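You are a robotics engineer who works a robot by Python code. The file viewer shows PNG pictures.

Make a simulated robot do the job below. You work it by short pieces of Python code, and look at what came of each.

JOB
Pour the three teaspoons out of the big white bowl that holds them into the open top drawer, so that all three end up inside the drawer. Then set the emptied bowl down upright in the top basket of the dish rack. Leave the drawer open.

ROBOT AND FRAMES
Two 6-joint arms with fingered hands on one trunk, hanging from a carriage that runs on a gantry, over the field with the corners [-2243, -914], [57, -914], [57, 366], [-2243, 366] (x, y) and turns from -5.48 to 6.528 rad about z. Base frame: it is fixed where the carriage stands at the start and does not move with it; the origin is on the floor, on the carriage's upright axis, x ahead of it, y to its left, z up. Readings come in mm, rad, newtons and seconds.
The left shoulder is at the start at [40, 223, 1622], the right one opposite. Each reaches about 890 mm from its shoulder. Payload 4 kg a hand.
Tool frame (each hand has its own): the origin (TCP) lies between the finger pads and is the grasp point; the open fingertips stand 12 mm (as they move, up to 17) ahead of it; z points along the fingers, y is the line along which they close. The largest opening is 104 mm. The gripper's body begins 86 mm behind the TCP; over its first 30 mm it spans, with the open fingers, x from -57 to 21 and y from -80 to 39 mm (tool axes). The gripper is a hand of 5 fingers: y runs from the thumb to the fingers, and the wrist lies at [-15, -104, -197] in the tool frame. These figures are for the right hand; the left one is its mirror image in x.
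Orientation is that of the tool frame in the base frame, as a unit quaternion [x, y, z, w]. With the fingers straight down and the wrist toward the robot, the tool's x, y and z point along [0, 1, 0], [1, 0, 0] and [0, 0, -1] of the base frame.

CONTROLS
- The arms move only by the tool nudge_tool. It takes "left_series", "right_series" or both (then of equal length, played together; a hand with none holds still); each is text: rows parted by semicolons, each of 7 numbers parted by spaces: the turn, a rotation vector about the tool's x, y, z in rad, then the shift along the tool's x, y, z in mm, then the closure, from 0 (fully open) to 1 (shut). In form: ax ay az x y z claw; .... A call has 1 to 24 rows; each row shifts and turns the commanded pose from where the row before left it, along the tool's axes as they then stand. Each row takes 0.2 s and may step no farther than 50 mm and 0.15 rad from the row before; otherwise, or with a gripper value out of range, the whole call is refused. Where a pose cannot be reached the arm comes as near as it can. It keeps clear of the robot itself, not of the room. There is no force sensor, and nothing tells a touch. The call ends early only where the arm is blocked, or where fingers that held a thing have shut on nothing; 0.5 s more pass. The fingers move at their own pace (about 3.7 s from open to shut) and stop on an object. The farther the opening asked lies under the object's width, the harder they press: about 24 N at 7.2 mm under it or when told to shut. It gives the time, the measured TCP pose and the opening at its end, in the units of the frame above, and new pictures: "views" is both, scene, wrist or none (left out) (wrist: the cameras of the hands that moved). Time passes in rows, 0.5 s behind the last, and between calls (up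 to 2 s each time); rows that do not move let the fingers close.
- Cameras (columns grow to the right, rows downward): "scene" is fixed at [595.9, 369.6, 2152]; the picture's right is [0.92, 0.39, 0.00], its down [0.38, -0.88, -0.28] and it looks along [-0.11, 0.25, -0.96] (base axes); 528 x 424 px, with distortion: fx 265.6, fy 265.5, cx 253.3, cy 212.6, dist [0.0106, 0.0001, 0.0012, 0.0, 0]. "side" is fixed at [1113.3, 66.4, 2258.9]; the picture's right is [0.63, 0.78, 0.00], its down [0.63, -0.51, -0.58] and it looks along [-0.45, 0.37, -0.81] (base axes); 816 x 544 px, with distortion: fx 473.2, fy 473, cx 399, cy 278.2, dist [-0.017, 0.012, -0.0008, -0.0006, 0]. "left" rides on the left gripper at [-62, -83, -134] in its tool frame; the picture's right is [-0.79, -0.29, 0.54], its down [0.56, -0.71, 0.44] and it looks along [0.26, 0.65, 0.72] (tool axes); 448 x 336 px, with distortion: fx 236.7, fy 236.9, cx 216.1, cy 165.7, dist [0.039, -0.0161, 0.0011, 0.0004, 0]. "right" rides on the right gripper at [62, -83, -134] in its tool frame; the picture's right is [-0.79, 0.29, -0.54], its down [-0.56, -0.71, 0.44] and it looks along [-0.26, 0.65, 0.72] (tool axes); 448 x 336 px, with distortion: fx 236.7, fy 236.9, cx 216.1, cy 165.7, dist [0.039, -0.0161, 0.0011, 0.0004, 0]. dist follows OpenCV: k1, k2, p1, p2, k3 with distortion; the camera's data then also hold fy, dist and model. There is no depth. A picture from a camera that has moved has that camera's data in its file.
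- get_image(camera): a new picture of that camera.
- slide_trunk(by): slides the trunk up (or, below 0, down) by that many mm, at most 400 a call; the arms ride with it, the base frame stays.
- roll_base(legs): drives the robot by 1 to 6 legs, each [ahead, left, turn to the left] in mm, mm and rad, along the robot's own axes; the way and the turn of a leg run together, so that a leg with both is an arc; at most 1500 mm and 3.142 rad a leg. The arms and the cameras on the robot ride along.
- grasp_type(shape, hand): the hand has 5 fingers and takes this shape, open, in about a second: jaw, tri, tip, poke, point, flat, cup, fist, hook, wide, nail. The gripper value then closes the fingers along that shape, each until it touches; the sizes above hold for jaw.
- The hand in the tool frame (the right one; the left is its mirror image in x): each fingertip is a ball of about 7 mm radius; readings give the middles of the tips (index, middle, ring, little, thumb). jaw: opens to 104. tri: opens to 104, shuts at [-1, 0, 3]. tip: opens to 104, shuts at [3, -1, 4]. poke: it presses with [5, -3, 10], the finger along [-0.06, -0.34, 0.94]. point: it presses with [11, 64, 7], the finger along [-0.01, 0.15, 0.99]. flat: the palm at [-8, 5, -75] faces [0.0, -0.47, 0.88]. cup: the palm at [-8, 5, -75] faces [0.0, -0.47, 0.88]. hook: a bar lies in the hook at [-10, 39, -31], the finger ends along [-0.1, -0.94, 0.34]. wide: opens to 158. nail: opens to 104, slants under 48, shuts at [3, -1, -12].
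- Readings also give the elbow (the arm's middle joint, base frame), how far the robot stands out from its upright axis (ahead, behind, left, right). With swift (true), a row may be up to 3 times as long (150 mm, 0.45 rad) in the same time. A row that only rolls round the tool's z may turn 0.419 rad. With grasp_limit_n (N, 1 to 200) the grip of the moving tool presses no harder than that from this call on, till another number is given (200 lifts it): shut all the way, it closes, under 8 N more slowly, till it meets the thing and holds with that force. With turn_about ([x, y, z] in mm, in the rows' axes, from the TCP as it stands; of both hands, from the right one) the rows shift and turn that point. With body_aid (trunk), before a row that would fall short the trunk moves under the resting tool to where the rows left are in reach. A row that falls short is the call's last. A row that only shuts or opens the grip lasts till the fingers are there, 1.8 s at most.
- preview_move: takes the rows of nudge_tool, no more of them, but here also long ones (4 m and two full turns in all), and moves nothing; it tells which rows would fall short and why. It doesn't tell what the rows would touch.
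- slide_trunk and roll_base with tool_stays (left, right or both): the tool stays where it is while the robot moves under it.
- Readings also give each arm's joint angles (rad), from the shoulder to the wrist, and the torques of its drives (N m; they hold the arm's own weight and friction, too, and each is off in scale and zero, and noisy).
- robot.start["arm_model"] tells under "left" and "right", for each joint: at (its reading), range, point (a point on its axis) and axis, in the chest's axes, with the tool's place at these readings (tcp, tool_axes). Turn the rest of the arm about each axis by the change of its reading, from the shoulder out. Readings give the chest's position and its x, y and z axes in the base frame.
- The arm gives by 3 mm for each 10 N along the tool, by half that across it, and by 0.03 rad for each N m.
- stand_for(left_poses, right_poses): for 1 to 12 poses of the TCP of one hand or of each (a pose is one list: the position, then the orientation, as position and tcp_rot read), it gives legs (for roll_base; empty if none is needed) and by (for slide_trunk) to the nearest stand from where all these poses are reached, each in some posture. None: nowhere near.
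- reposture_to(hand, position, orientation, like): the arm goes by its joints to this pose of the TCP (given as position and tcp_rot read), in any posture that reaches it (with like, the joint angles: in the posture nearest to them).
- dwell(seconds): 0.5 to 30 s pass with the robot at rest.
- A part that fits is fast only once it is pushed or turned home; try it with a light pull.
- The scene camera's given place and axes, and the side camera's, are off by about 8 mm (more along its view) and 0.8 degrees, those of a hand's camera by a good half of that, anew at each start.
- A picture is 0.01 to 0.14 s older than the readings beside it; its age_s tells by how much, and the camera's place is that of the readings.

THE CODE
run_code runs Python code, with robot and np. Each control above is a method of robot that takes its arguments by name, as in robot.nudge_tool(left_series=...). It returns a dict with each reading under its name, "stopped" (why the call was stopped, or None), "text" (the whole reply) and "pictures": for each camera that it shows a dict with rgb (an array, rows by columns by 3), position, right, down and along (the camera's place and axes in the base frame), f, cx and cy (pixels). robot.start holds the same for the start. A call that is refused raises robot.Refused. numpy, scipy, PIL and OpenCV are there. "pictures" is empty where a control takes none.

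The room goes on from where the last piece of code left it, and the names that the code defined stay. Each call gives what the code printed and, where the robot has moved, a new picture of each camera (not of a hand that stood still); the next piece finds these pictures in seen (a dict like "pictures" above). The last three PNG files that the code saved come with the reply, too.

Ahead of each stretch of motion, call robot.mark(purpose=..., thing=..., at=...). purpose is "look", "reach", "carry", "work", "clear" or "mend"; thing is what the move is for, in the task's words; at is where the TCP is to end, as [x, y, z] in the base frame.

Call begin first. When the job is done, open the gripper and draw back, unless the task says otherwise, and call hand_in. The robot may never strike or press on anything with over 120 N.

Request:
begin()

```text
The code runs in /workdir/runs/start0.
clock: 0.0
left_position: [378.4, 419.9, 1083.0]
left_tcp_rot: [0.708, 0.706, 0.0, 0.0]
left_opening: 103.5
left_shape: jaw
left_fingertips: [[-10.3, 58.3, 3.0], [10.6, 58.9, 3.6], [30.4, 59.9, 0.0], [55.1, 55.1, -18.3], [0.2, -58.8, 1.1]]
left_joint angles: [-0.37, 0.555, 0.0, 1.855, 0.393, -0.808, 0.206]
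left_joint torques: [3.66, 8.75, 0.28, 6.39, -0.86, 0.69, -0.02]
left_elbow: [-36.2, 404.6, 1337.7]
right_position: [621.9, 32.9, 1046.7]
right_tcp_rot: [0.707, 0.707, 0.0, 0.0]
right_opening: 103.7
right_shape: jaw
right_fingertips: [[10.6, 57.7, 2.4], [-10.3, 58.7, 4.3], [-31.2, 58.6, -0.2], [-55.2, 55.2, -18.2], [0.3, -59.8, 2.1]]
right_joint angles: [0.649, -0.304, 0.0, 0.59, 2.632, 0.658, -2.724]
right_joint torques: [16.86, -5.6, 0.39, 7.04, 0.24, -0.68, 0.41]
right_elbow: [263.0, -117.3, 1379.4]
trunk travel left (down, up): [-795.0, 5.0]
robot x, y, heading: [0.3, 1.7, 0.001]
stands out: [698.0, 99.0, 483.0, 293.0]
chest position: [0.3, -0.5, 1621.0]
chest axes: [[1.0, 0.0, 0.0], [0.0, 1.0, 0.0], [0.0, 0.0, 1.0]]
at 0 s; pictures: scene, right, left, side
```

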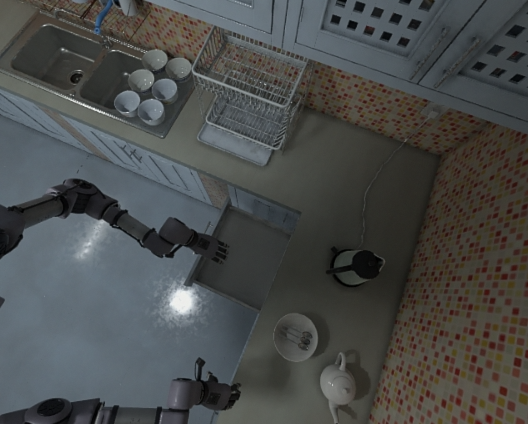

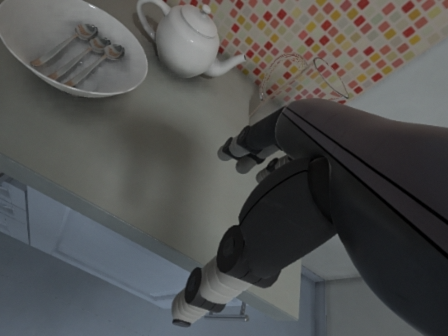

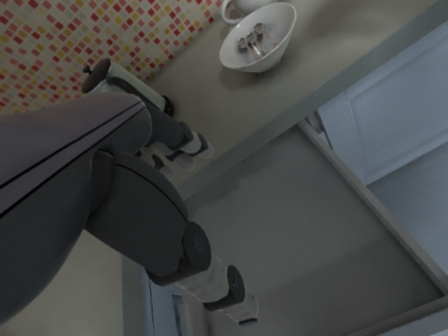

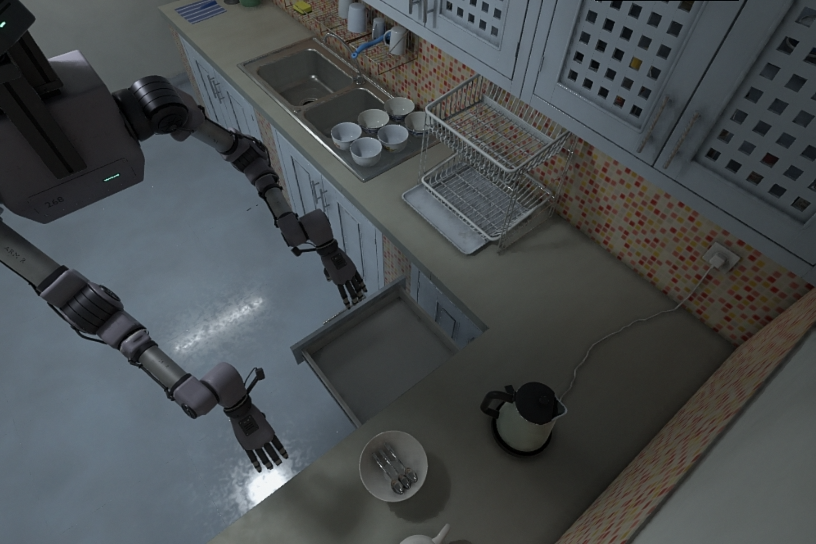

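```python
import cv2, json, os
from PIL import Image
S=robot.start
print(S.keys())
print(S['arm_model'])
for k,v in S['pictures'].items():
    print(k,{a:b for a,b in v.items() if a!='rgb'}, v['rgb'].shape)
print(os.getcwd(), os.listdir('.'))
def save(rgb,name,box=None,s=3,gam=1.0):
    im=rgb
    if box: im=im[box[1]:box[3],box[0]:box[2]]
    im=cv2.resize(im,None,fx=s,fy=s,interpolation=cv2.INTER_CUBIC)
    if gam!=1: im=(255*(im/255.)**gam).astype(np.uint8)
    Image.fromarray(im).save(name)
save(S['pictures']['scene']['rgb'],'a.png',s=3,gam=.7)
save(S['pictures']['side']['rgb'],'b.png',s=2,gam=.7)
```

```text
dict_keys(['stopped', 'text', 'clock', 'left_position', 'left_tcp_rot', 'left_opening', 'left_shape', 'left_fingertips', 'left_joint angles', 'left_joint torques', 'left_elbow', 'right_position', 'right_tcp_rot', 'right_opening', 'right_shape', 'right_fingertips', 'right_joint angles', 'right_joint torques', 'right_elbow', 'trunk travel left (down, up)', 'robot x, y, heading', 'stands out', 'chest position', 'chest axes', 'pictures', 'arm_model'])
{'left': {'at': [-0.37053, 0.55432, 0.0, 1.85494, 0.3934, -0.80844, 0.20543], 'range': [[-1.15192, 2.96706], [-0.40143, 2.56563], [0.0, 0.0], [0.03491, 2.51327], [-2.86234, 2.86234], [-2.00713, 2.00713], [-3.00197, 3.00197]], 'point': [[40.0, 152.3, 0.0], [40.0, 223.0, 0.0], [8.2, 277.3, -81.8], [-37.7, 404.1, -283.7], [58.2, 404.8, -322.2], [274.5, 435.1, -340.8], [307.6, 435.1, -384.8]], 'axis': [[0.0, -1.0, 0.0], [0.9321, 0.0, -0.3621], [0.0, 0.0, 0.0], [-0.1906, -0.8503, -0.4906], [-0.9811, 0.1476, 0.1253], [-0.1629, -0.979, -0.1227], [-0.6019, 0.0001, 0.7986]], 'slides': [False, False, False, False, False, False, False], 'tcp': [378.9, 420.1, -538.1], 'tool_axes': [[0.0001, 1.0, -0.0001], [1.0, -0.0001, 0.0001],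 [0.0001, -0.0001, -1.0]]}, 'right': {'at': [0.64996, -0.30316, 0.0, 0.5894, 2.63143, 0.65816, -2.72394], 'range': [[-1.15192, 2.96706], [-0.40143, 2.56563], [0.0, 0.0], [0.03491, 2.51327], [-2.86234, 2.86234], [-2.00713, 2.00713], [-3.00197, 3.00197]], 'point': [[40.0, -152.4, 0.0], [40.0, -223.0, 0.0], [99.6, -192.2, -78.4], [262.9, -120.3, -243.1], [343.7, -90.7, -300.3], [517.3, 18.6, -377.6], [550.4, 18.6, -421.5]], 'axis': [[0.0, -1.0, 0.0], [-0.7961, 0.0, -0.6052], [0.0, 0.0, 0.0], [0.1807, -0.9544, -0.2376], [0.9226, 0.2482, -0.2952], [-0.3241, 0.9139, -0.2445], [0.602, -0.0002, -0.7985]], 'slides': [False, False, False, False, False, False, False], 'tcp': [621.7, 33.5, -574.8], 'tool_axes': [[-0.0001, 1.0, -0.0003], [1.0, 0.0001, 0.0003], [0.0003, -0.0003, -1.0]]}}
scene {'position': array([ 595.9,  369.6, 2152. ]), 'right': array([0.9193, 0.3936, 0.    ]), 'down': array([ 0.3784, -0.8837, -0.2754]), 'along': array([-0.1084,  0.2532, -0.9613]), 'f': 265.6, 'cx': 253.3, 'cy': 212.6, 'fy': 265.5, 'dist': array([0.0106, 0.0001, 0.0012, 0.    , 0.    ]), 'model': 'radial', 'age_s': 0.085} (424, 528, 3)
right {'position': array([ 539.4,   96.4, 1181.2]), 'right': array([ 0.2877, -0.7892,  0.5426]), 'down': array([-0.7059, -0.5576, -0.4367]), 'along': array([ 0.6471, -0.2575, -0.7176]), 'f': 236.7, 'cx': 216.1, 'cy': 165.7, 'fy': 236.9, 'dist': array([ 0.039 , -0.0161,  0.0011,  0.0004,  0.    ]), 'model': 'radial', 'age_s': 0.038} (336, 448, 3)
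left {'position': array([ 293.3,  359.2, 1218.4]), 'right': array([-0.2886, -0.7889, -0.5425]), 'down': array([-0.7051,  0.5584, -0.437 ]), 'along': array([ 0.6478,  0.2564, -0.7174]), 'f': 236.7, 'cx': 216.1, 'cy': 165.7, 'fy': 236.9, 'dist': array([ 0.039 , -0.0161,  0.0011,  0.0004,  0.    ]), 'model': 'radial', 'age_s': 0.03} (336, 448, 3)
side {'position': array([1113.3,   66.4, 2258.9]), 'right': array([0.6298, 0.7768, 0.    ]), 'down': array([ 0.6326, -0.5129, -0.5803]), 'along': array([-0.4508,  0.3655, -0.8144]), 'f': 473.2, 'cx': 399.0, 'cy': 278.2, 'fy': 473.0, 'dist': array([-0.017 ,  0.012 , -0.0008, -0.0006,  0.    ]), 'model': 'radial', 'age_s': 0.115} (544, 816, 3)
/workdir/runs/start0 ['now.json', '.link', '.new', '.mark', '.shown', 'printed.txt', 'pics']
at 0 s; pictures: a.png, b.png
```

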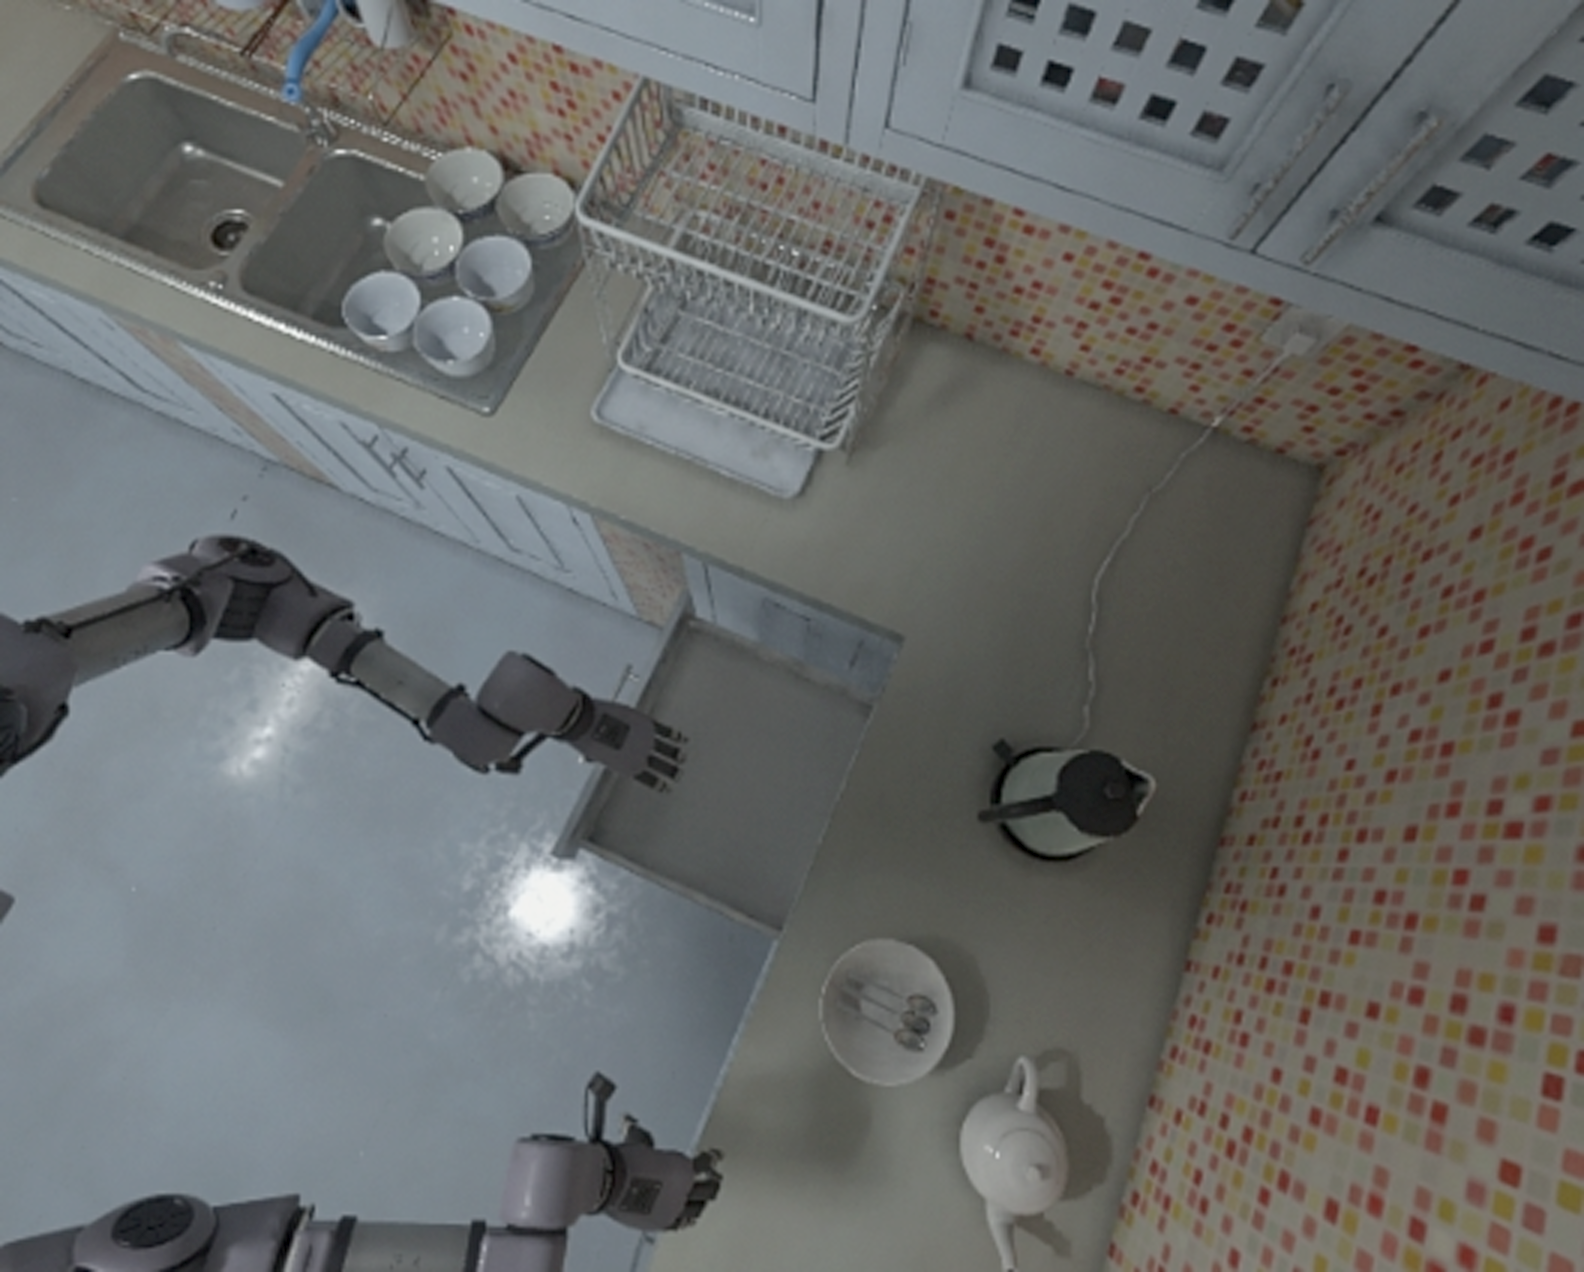

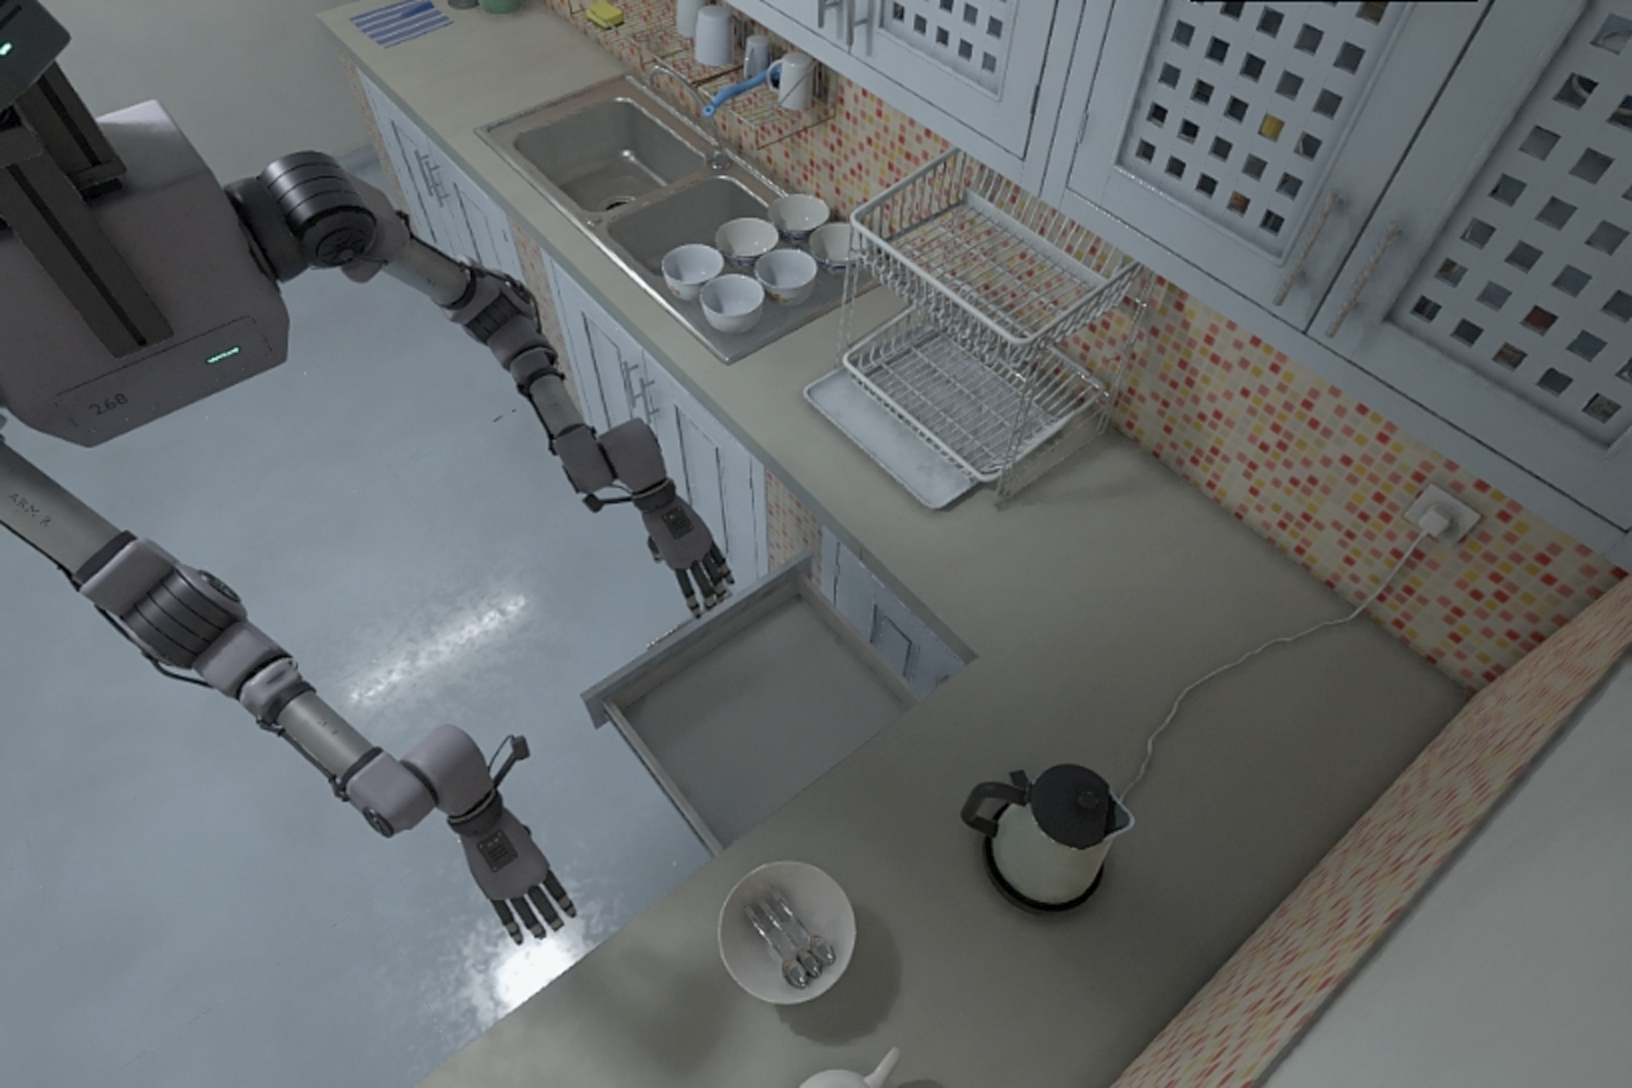

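```python
def avg(cam,n=6):
    ims=[]
    for i in range(n):
        r=robot.get_image(camera=cam); p=r['pictures'][cam]; ims.append(p['rgb'].astype(float))
    p=dict(p); p['rgb']=np.mean(ims,0).round().astype(np.uint8); return p
P0={c:avg(c) for c in ['scene','side','left','right']}
def KD(p): return np.array([[p['f'],0,p['cx']],[0,p['fy'],p['cy']],[0,0,1.]]), np.array(p['dist'],float)
def Rc(p): return np.array([p['right'],p['down'],p['along']],float)
def ray(p,uv):
    K,D=KD(p)
    x=cv2.undistortPoints(np.array(uv,float).reshape(-1,1,2),K,D).reshape(-1,2)
    d=np.c_[x,np.ones(len(x))]@Rc(p)
    d/=np.linalg.norm(d,axis=1)[:,None]
    return d if np.ndim(uv)>1 else d[0]
def proj(p,X):
    K,D=KD(p)
    Xc=(np.array(X,float).reshape(-1,3)-p['position'])@Rc(p).T
    uv,_=cv2.projectPoints(Xc,np.zeros(3),np.zeros(3),K,D)
    return uv.reshape(-1,2) if np.ndim(X)>1 else uv.reshape(2)
def onz(p,uv,z):
    d=ray(p,uv); o=np.array(p['position'])
    if d.ndim==1: return o+d*(z-o[2])/d[2]
    return o+d*((z-o[2])/d[:,2])[:,None]
def tri(*obs):
    A=np.zeros((3,3));b=np.zeros(3)
    for p,uv in obs:
        d=ray(p,uv);M=np.eye(3)-np.outer(d,d);A+=M;b+=M@p['position']
    X=np.linalg.solve(A,b)
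    return X.round(1),[ (proj(p,X)-uv).round(1) for p,uv in obs]
def grid(rgb,name,box,s,gam=.7,step=10,pts=None):
    im=rgb[box[1]:box[3],box[0]:box[2]]
    im=cv2.resize(im,None,fx=s,fy=s,interpolation=cv2.INTER_CUBIC)
    im=(255*(im/255.)**gam).astype(np.uint8).copy()
    for x in range((box[0]//step+1)*step,box[2],step):
        X=int((x-box[0]+.5)*s); cv2.line(im,(X,0),(X,8),(255,255,0),1); cv2.putText(im,str(x),(X-12,20),0,.4,(255,255,0),1)
    for y in range((box[1]//step+1)*step,box[3],step):
        Y=int((y-box[1]+.5)*s); cv2.line(im,(0,Y),(8,Y),(255,255,0),1); cv2.putText(im,str(y),(10,Y+4),0,.4,(255,255,0),1)
    if pts is not None:
        for u,v in pts:
            cv2.circle(im,(int((u-box[0]+.5)*s),int((v-box[1]+.5)*s)),1,(255,0,0),-1)
    Image.fromarray(im).save(name)
grid(P0['right']['rgb'],'a.png',(0,0,260,140),6)
grid(P0['left']['rgb'],'b.png',(200,0,320,100),10)
grid(P0['side']['rgb'],'c.png',(340,410,460,530),10)
```

```text
at 0 s; pictures: a.png, b.png, c.png
```

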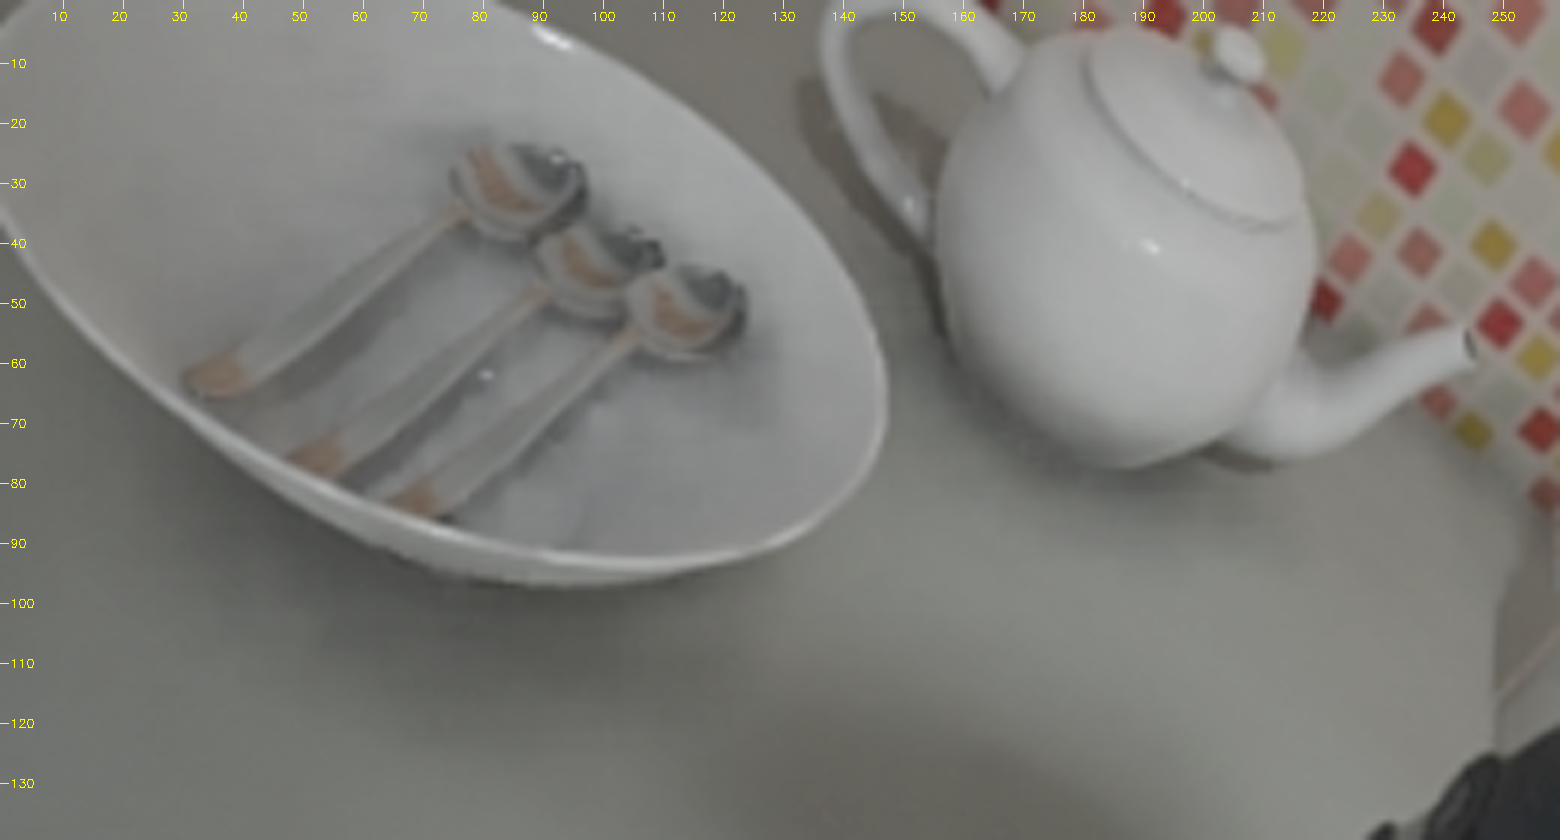

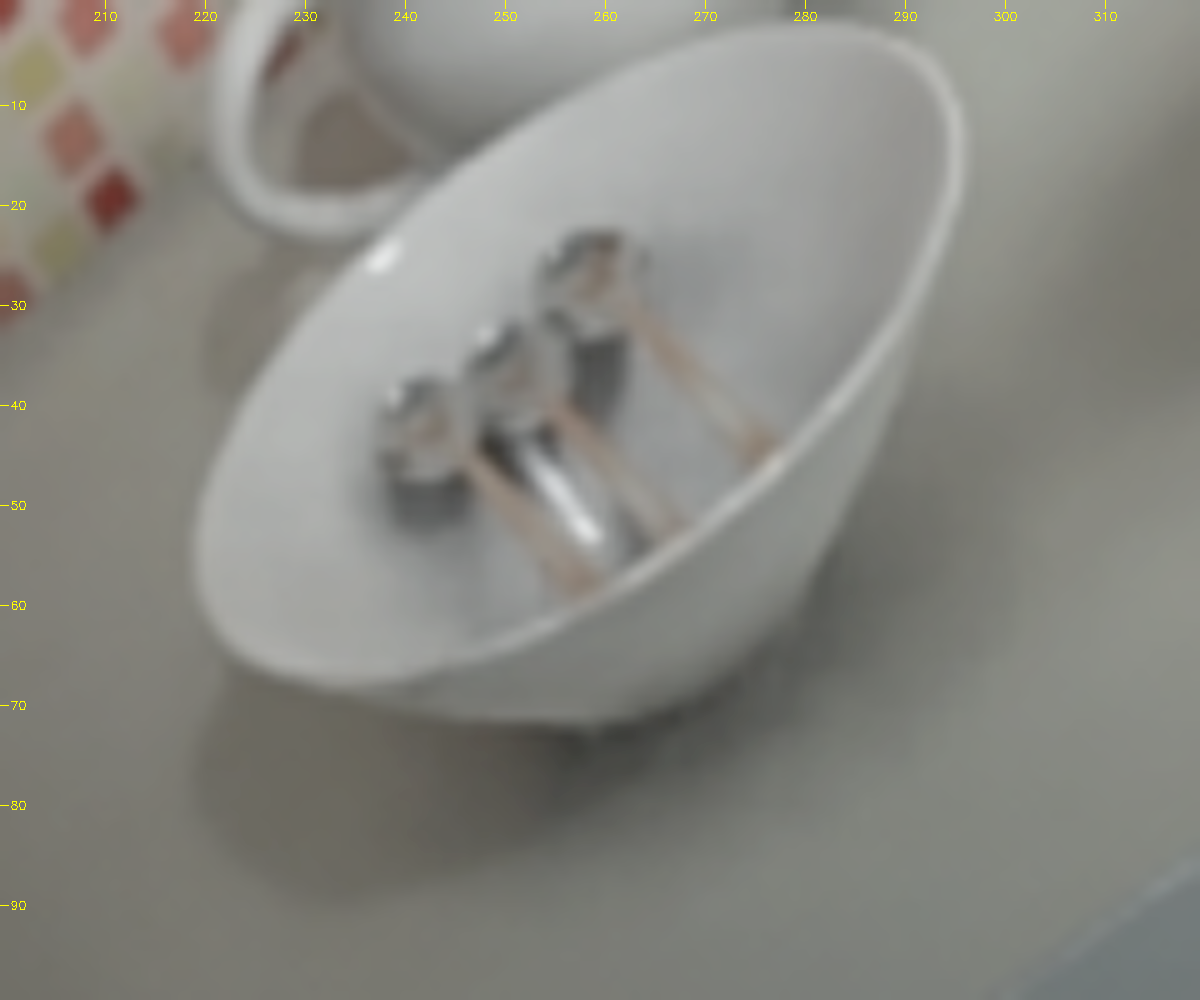

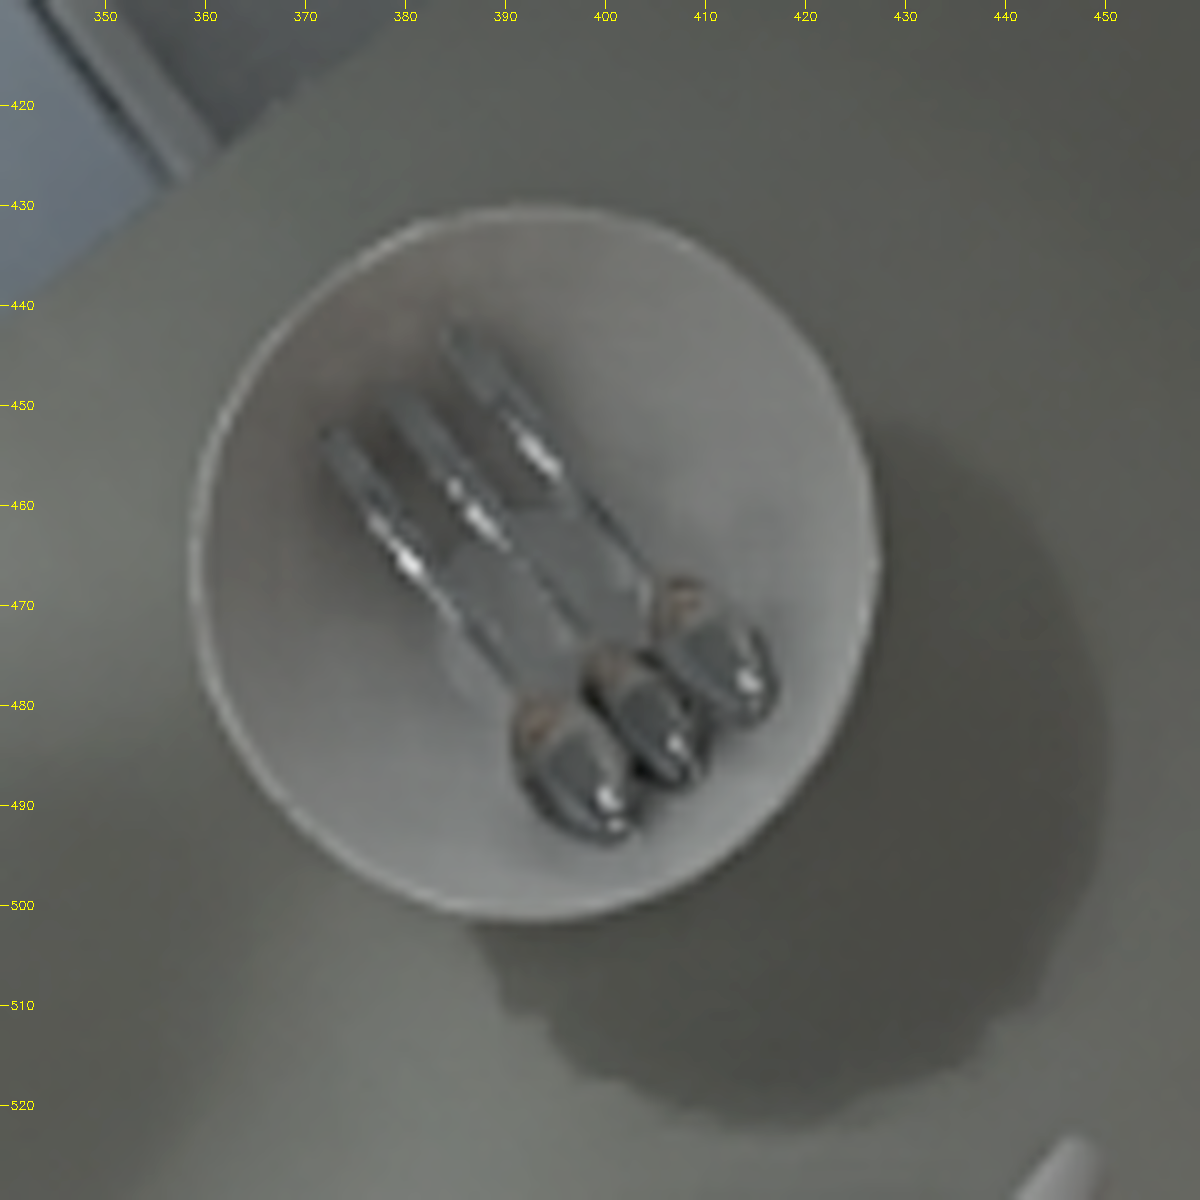

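```python
grid(P0['scene']['rgb'],'a.png',(250,295,370,424),9)
grid(P0['left']['rgb'],'b.png',(0,0,448,336),3,step=20)
grid(P0['right']['rgb'],'c.png',(0,0,448,336),3,step=20)
```

```text
at 0 s; pictures: a.png, b.png, c.png
```

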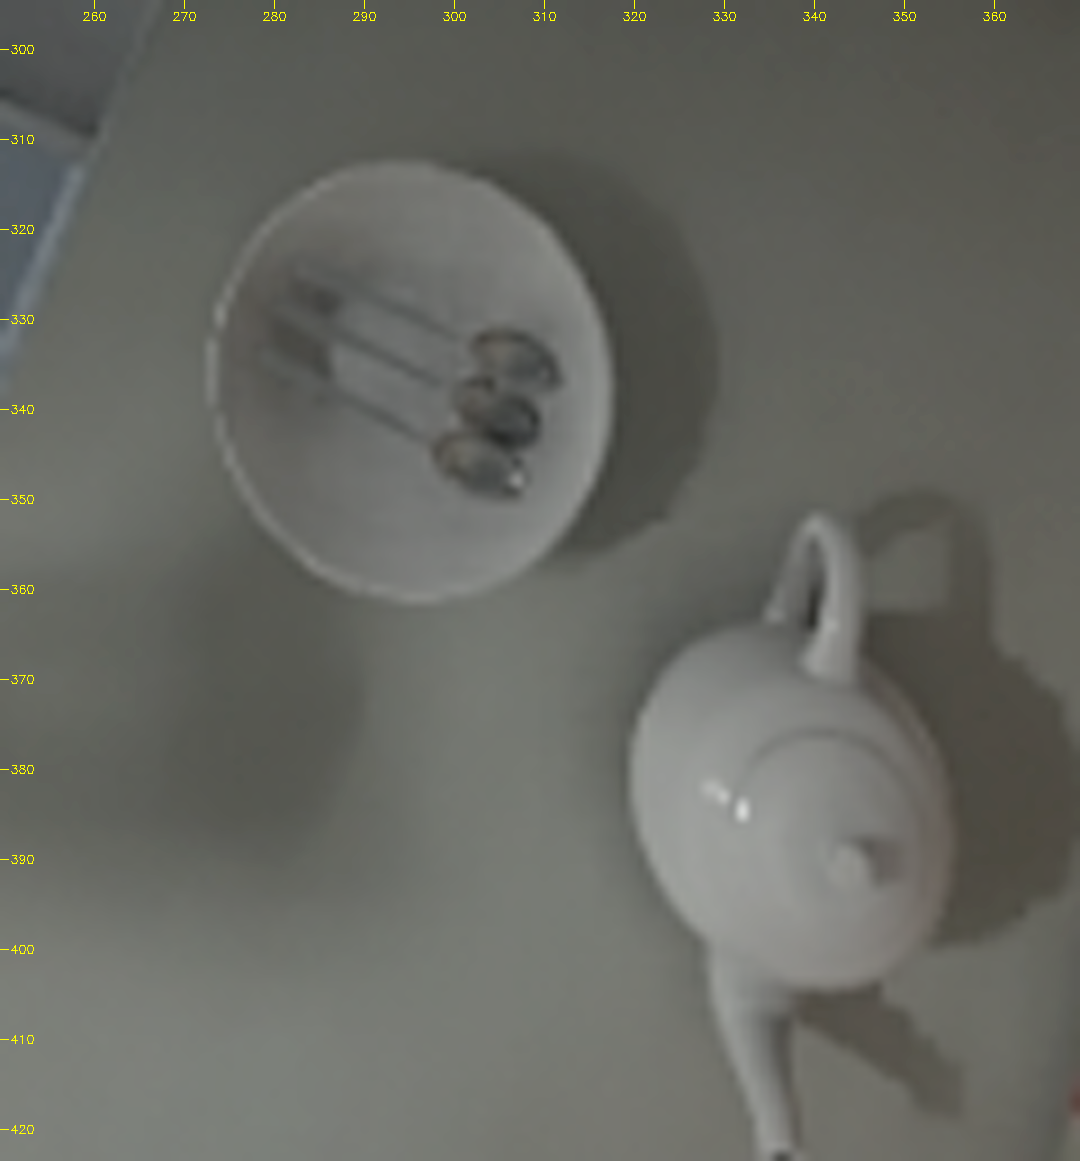

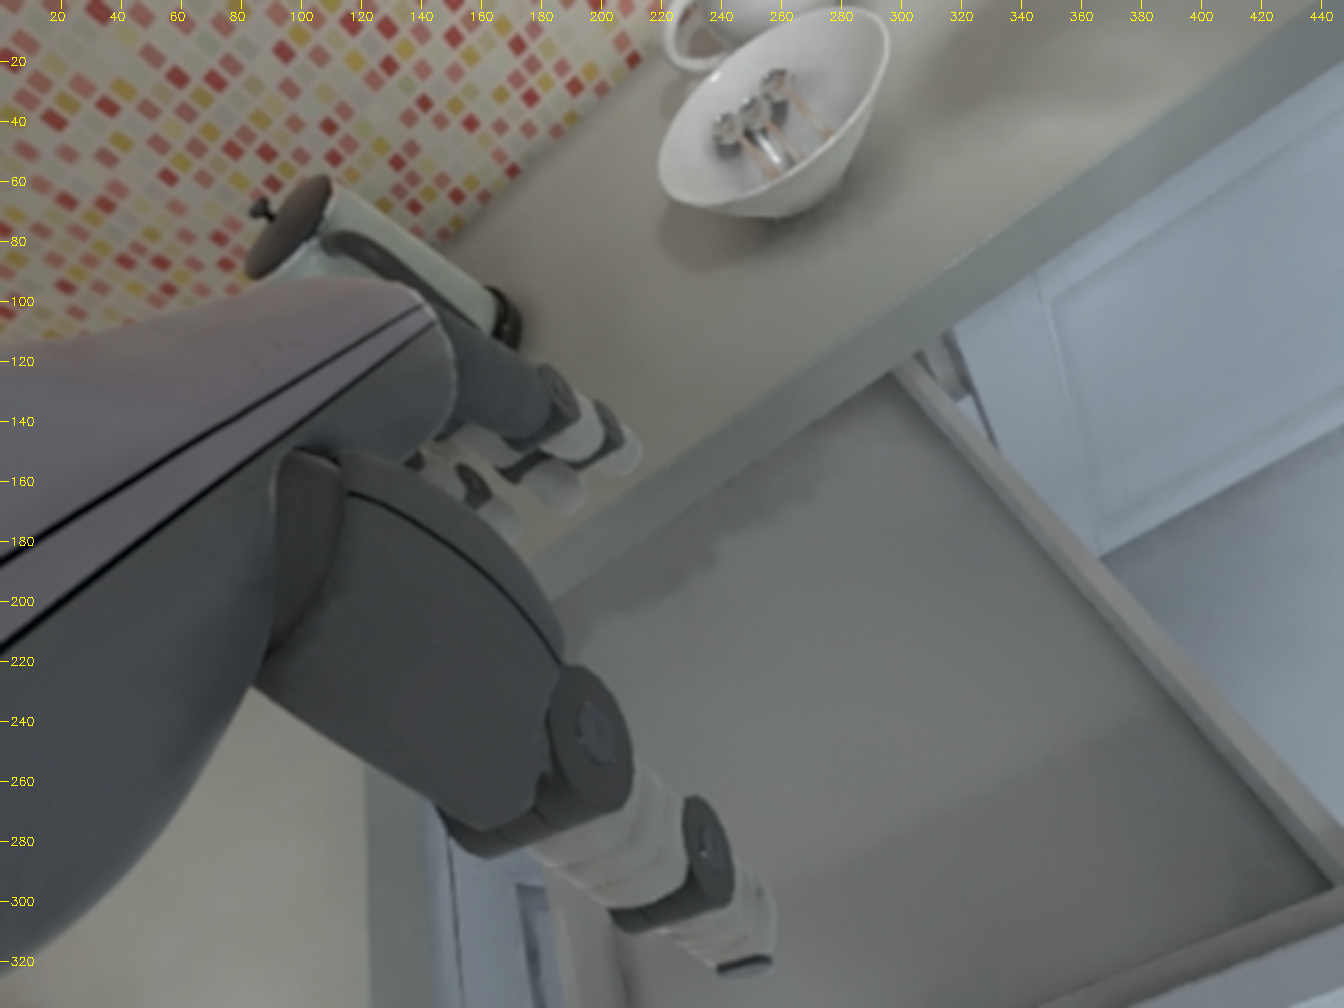

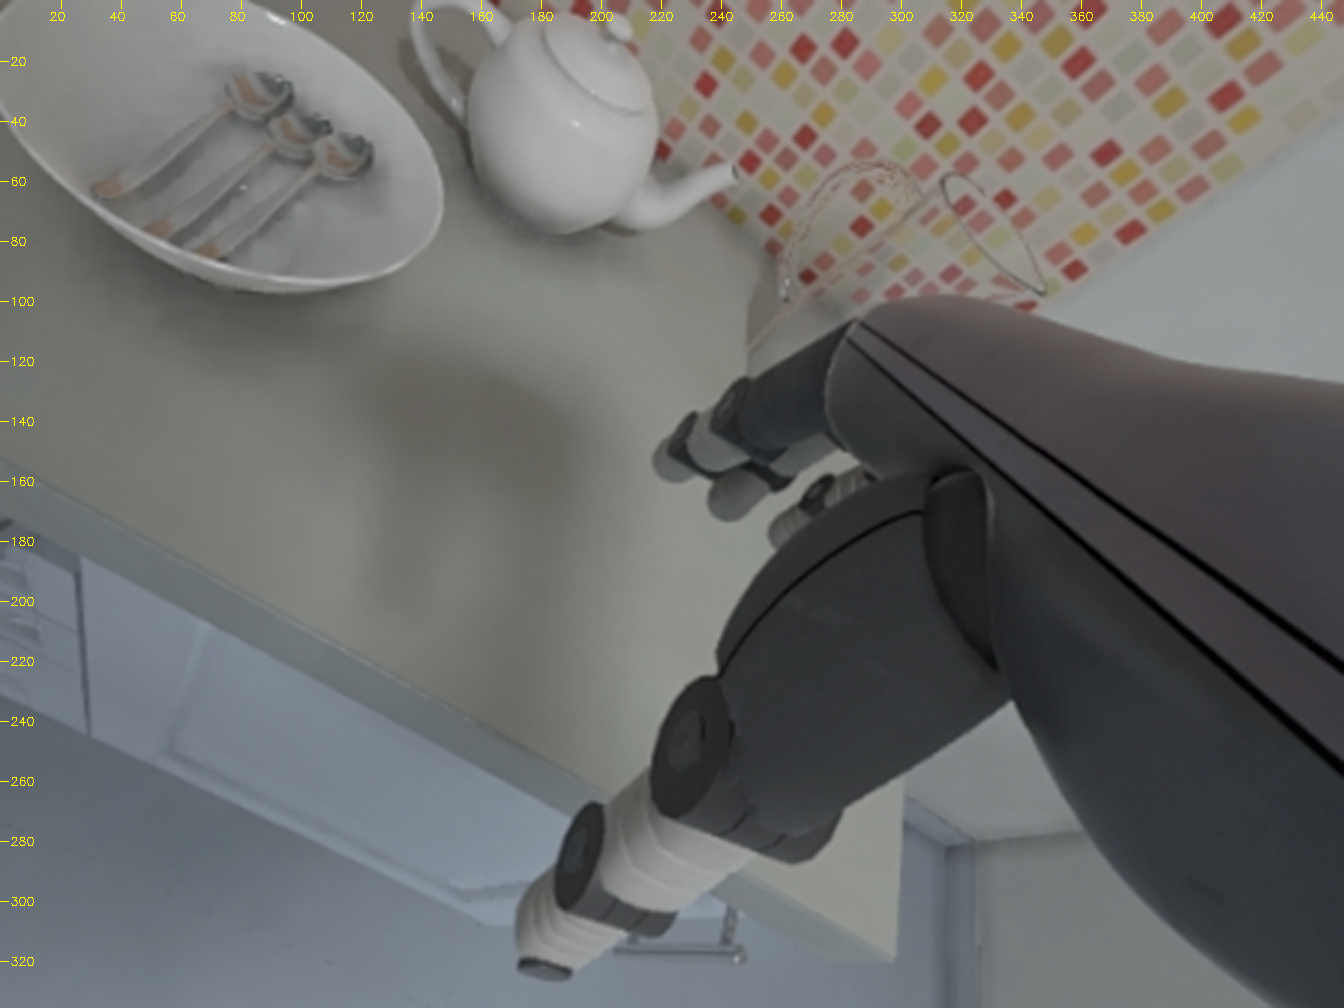

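```python
grid(P0['scene']['rgb'],'a.png',(180,10,330,180),8,gam=.8)
grid(P0['side']['rgb'],'b.png',(390,60,600,270),7,gam=.8)
```

```text
at 0 s; pictures: a.png, b.png
```

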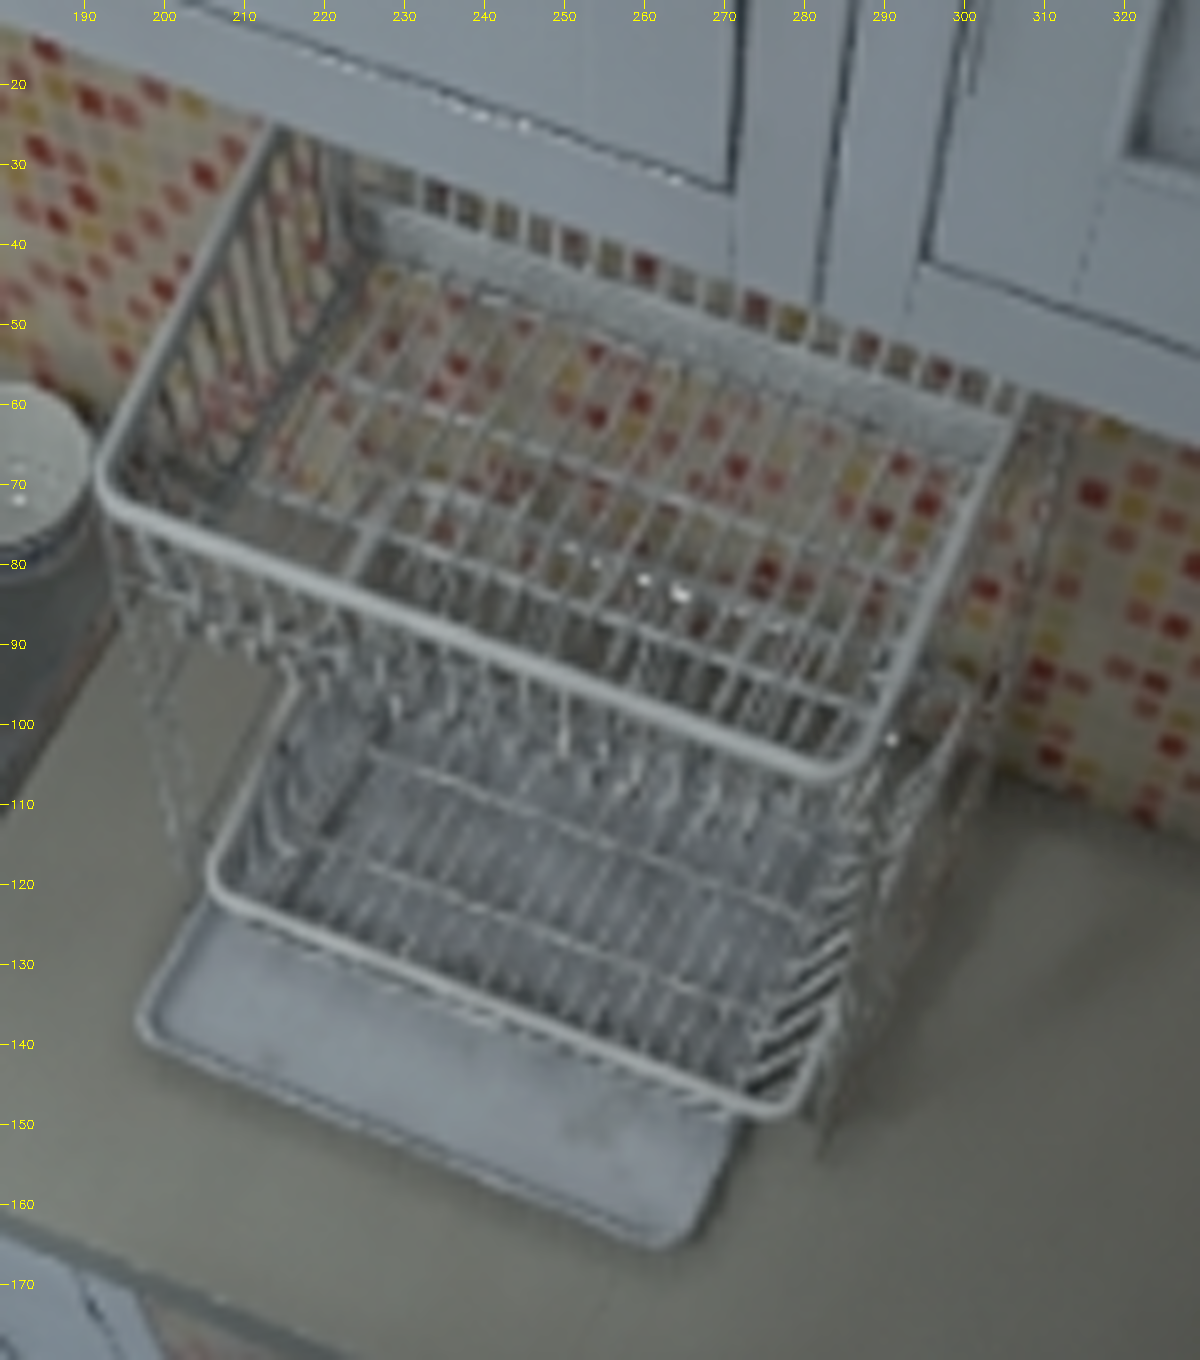

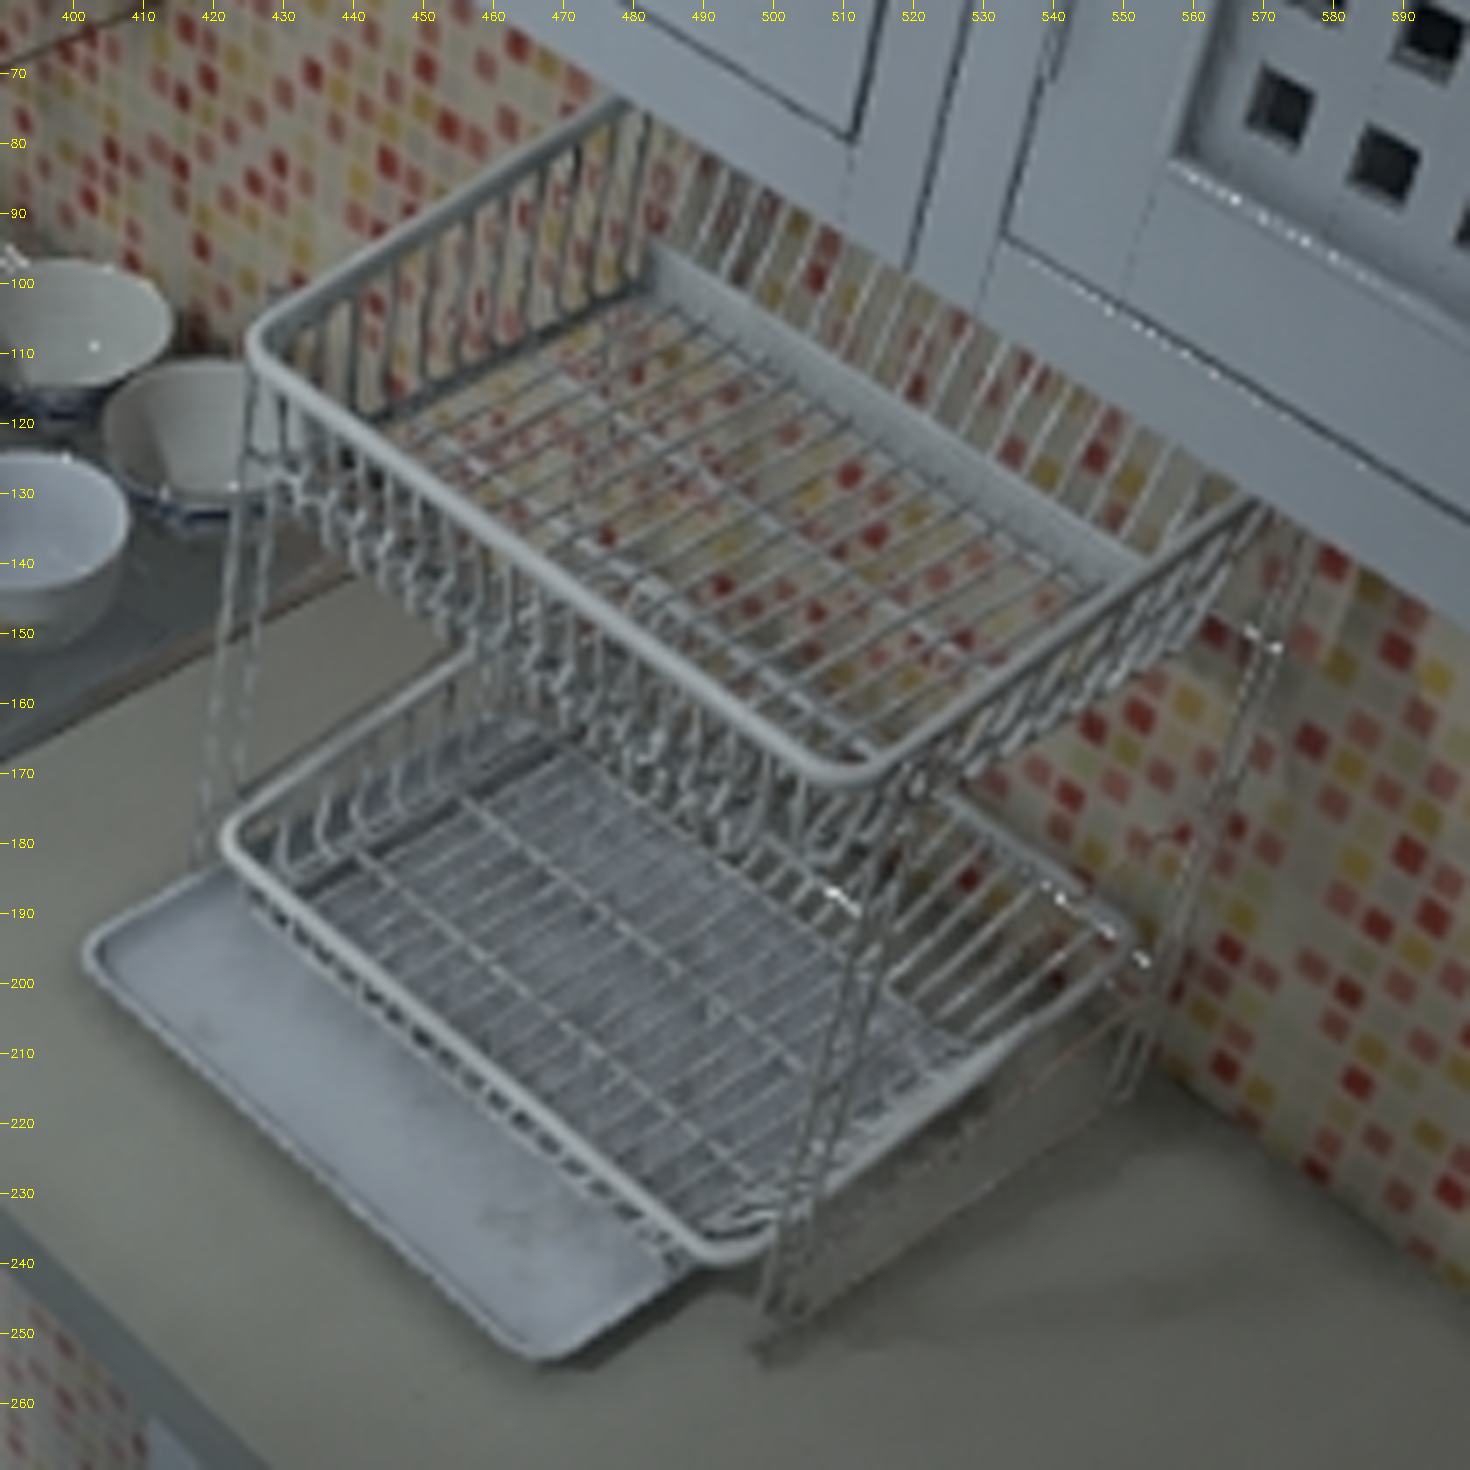

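```python
grid(P0['scene']['rgb'],'a.png',(160,170,320,330),8,gam=.6)
grid(P0['side']['rgb'],'b.png',(280,240,500,440),6,gam=.6)
```

```text
at 0 s; pictures: a.png, b.png
```

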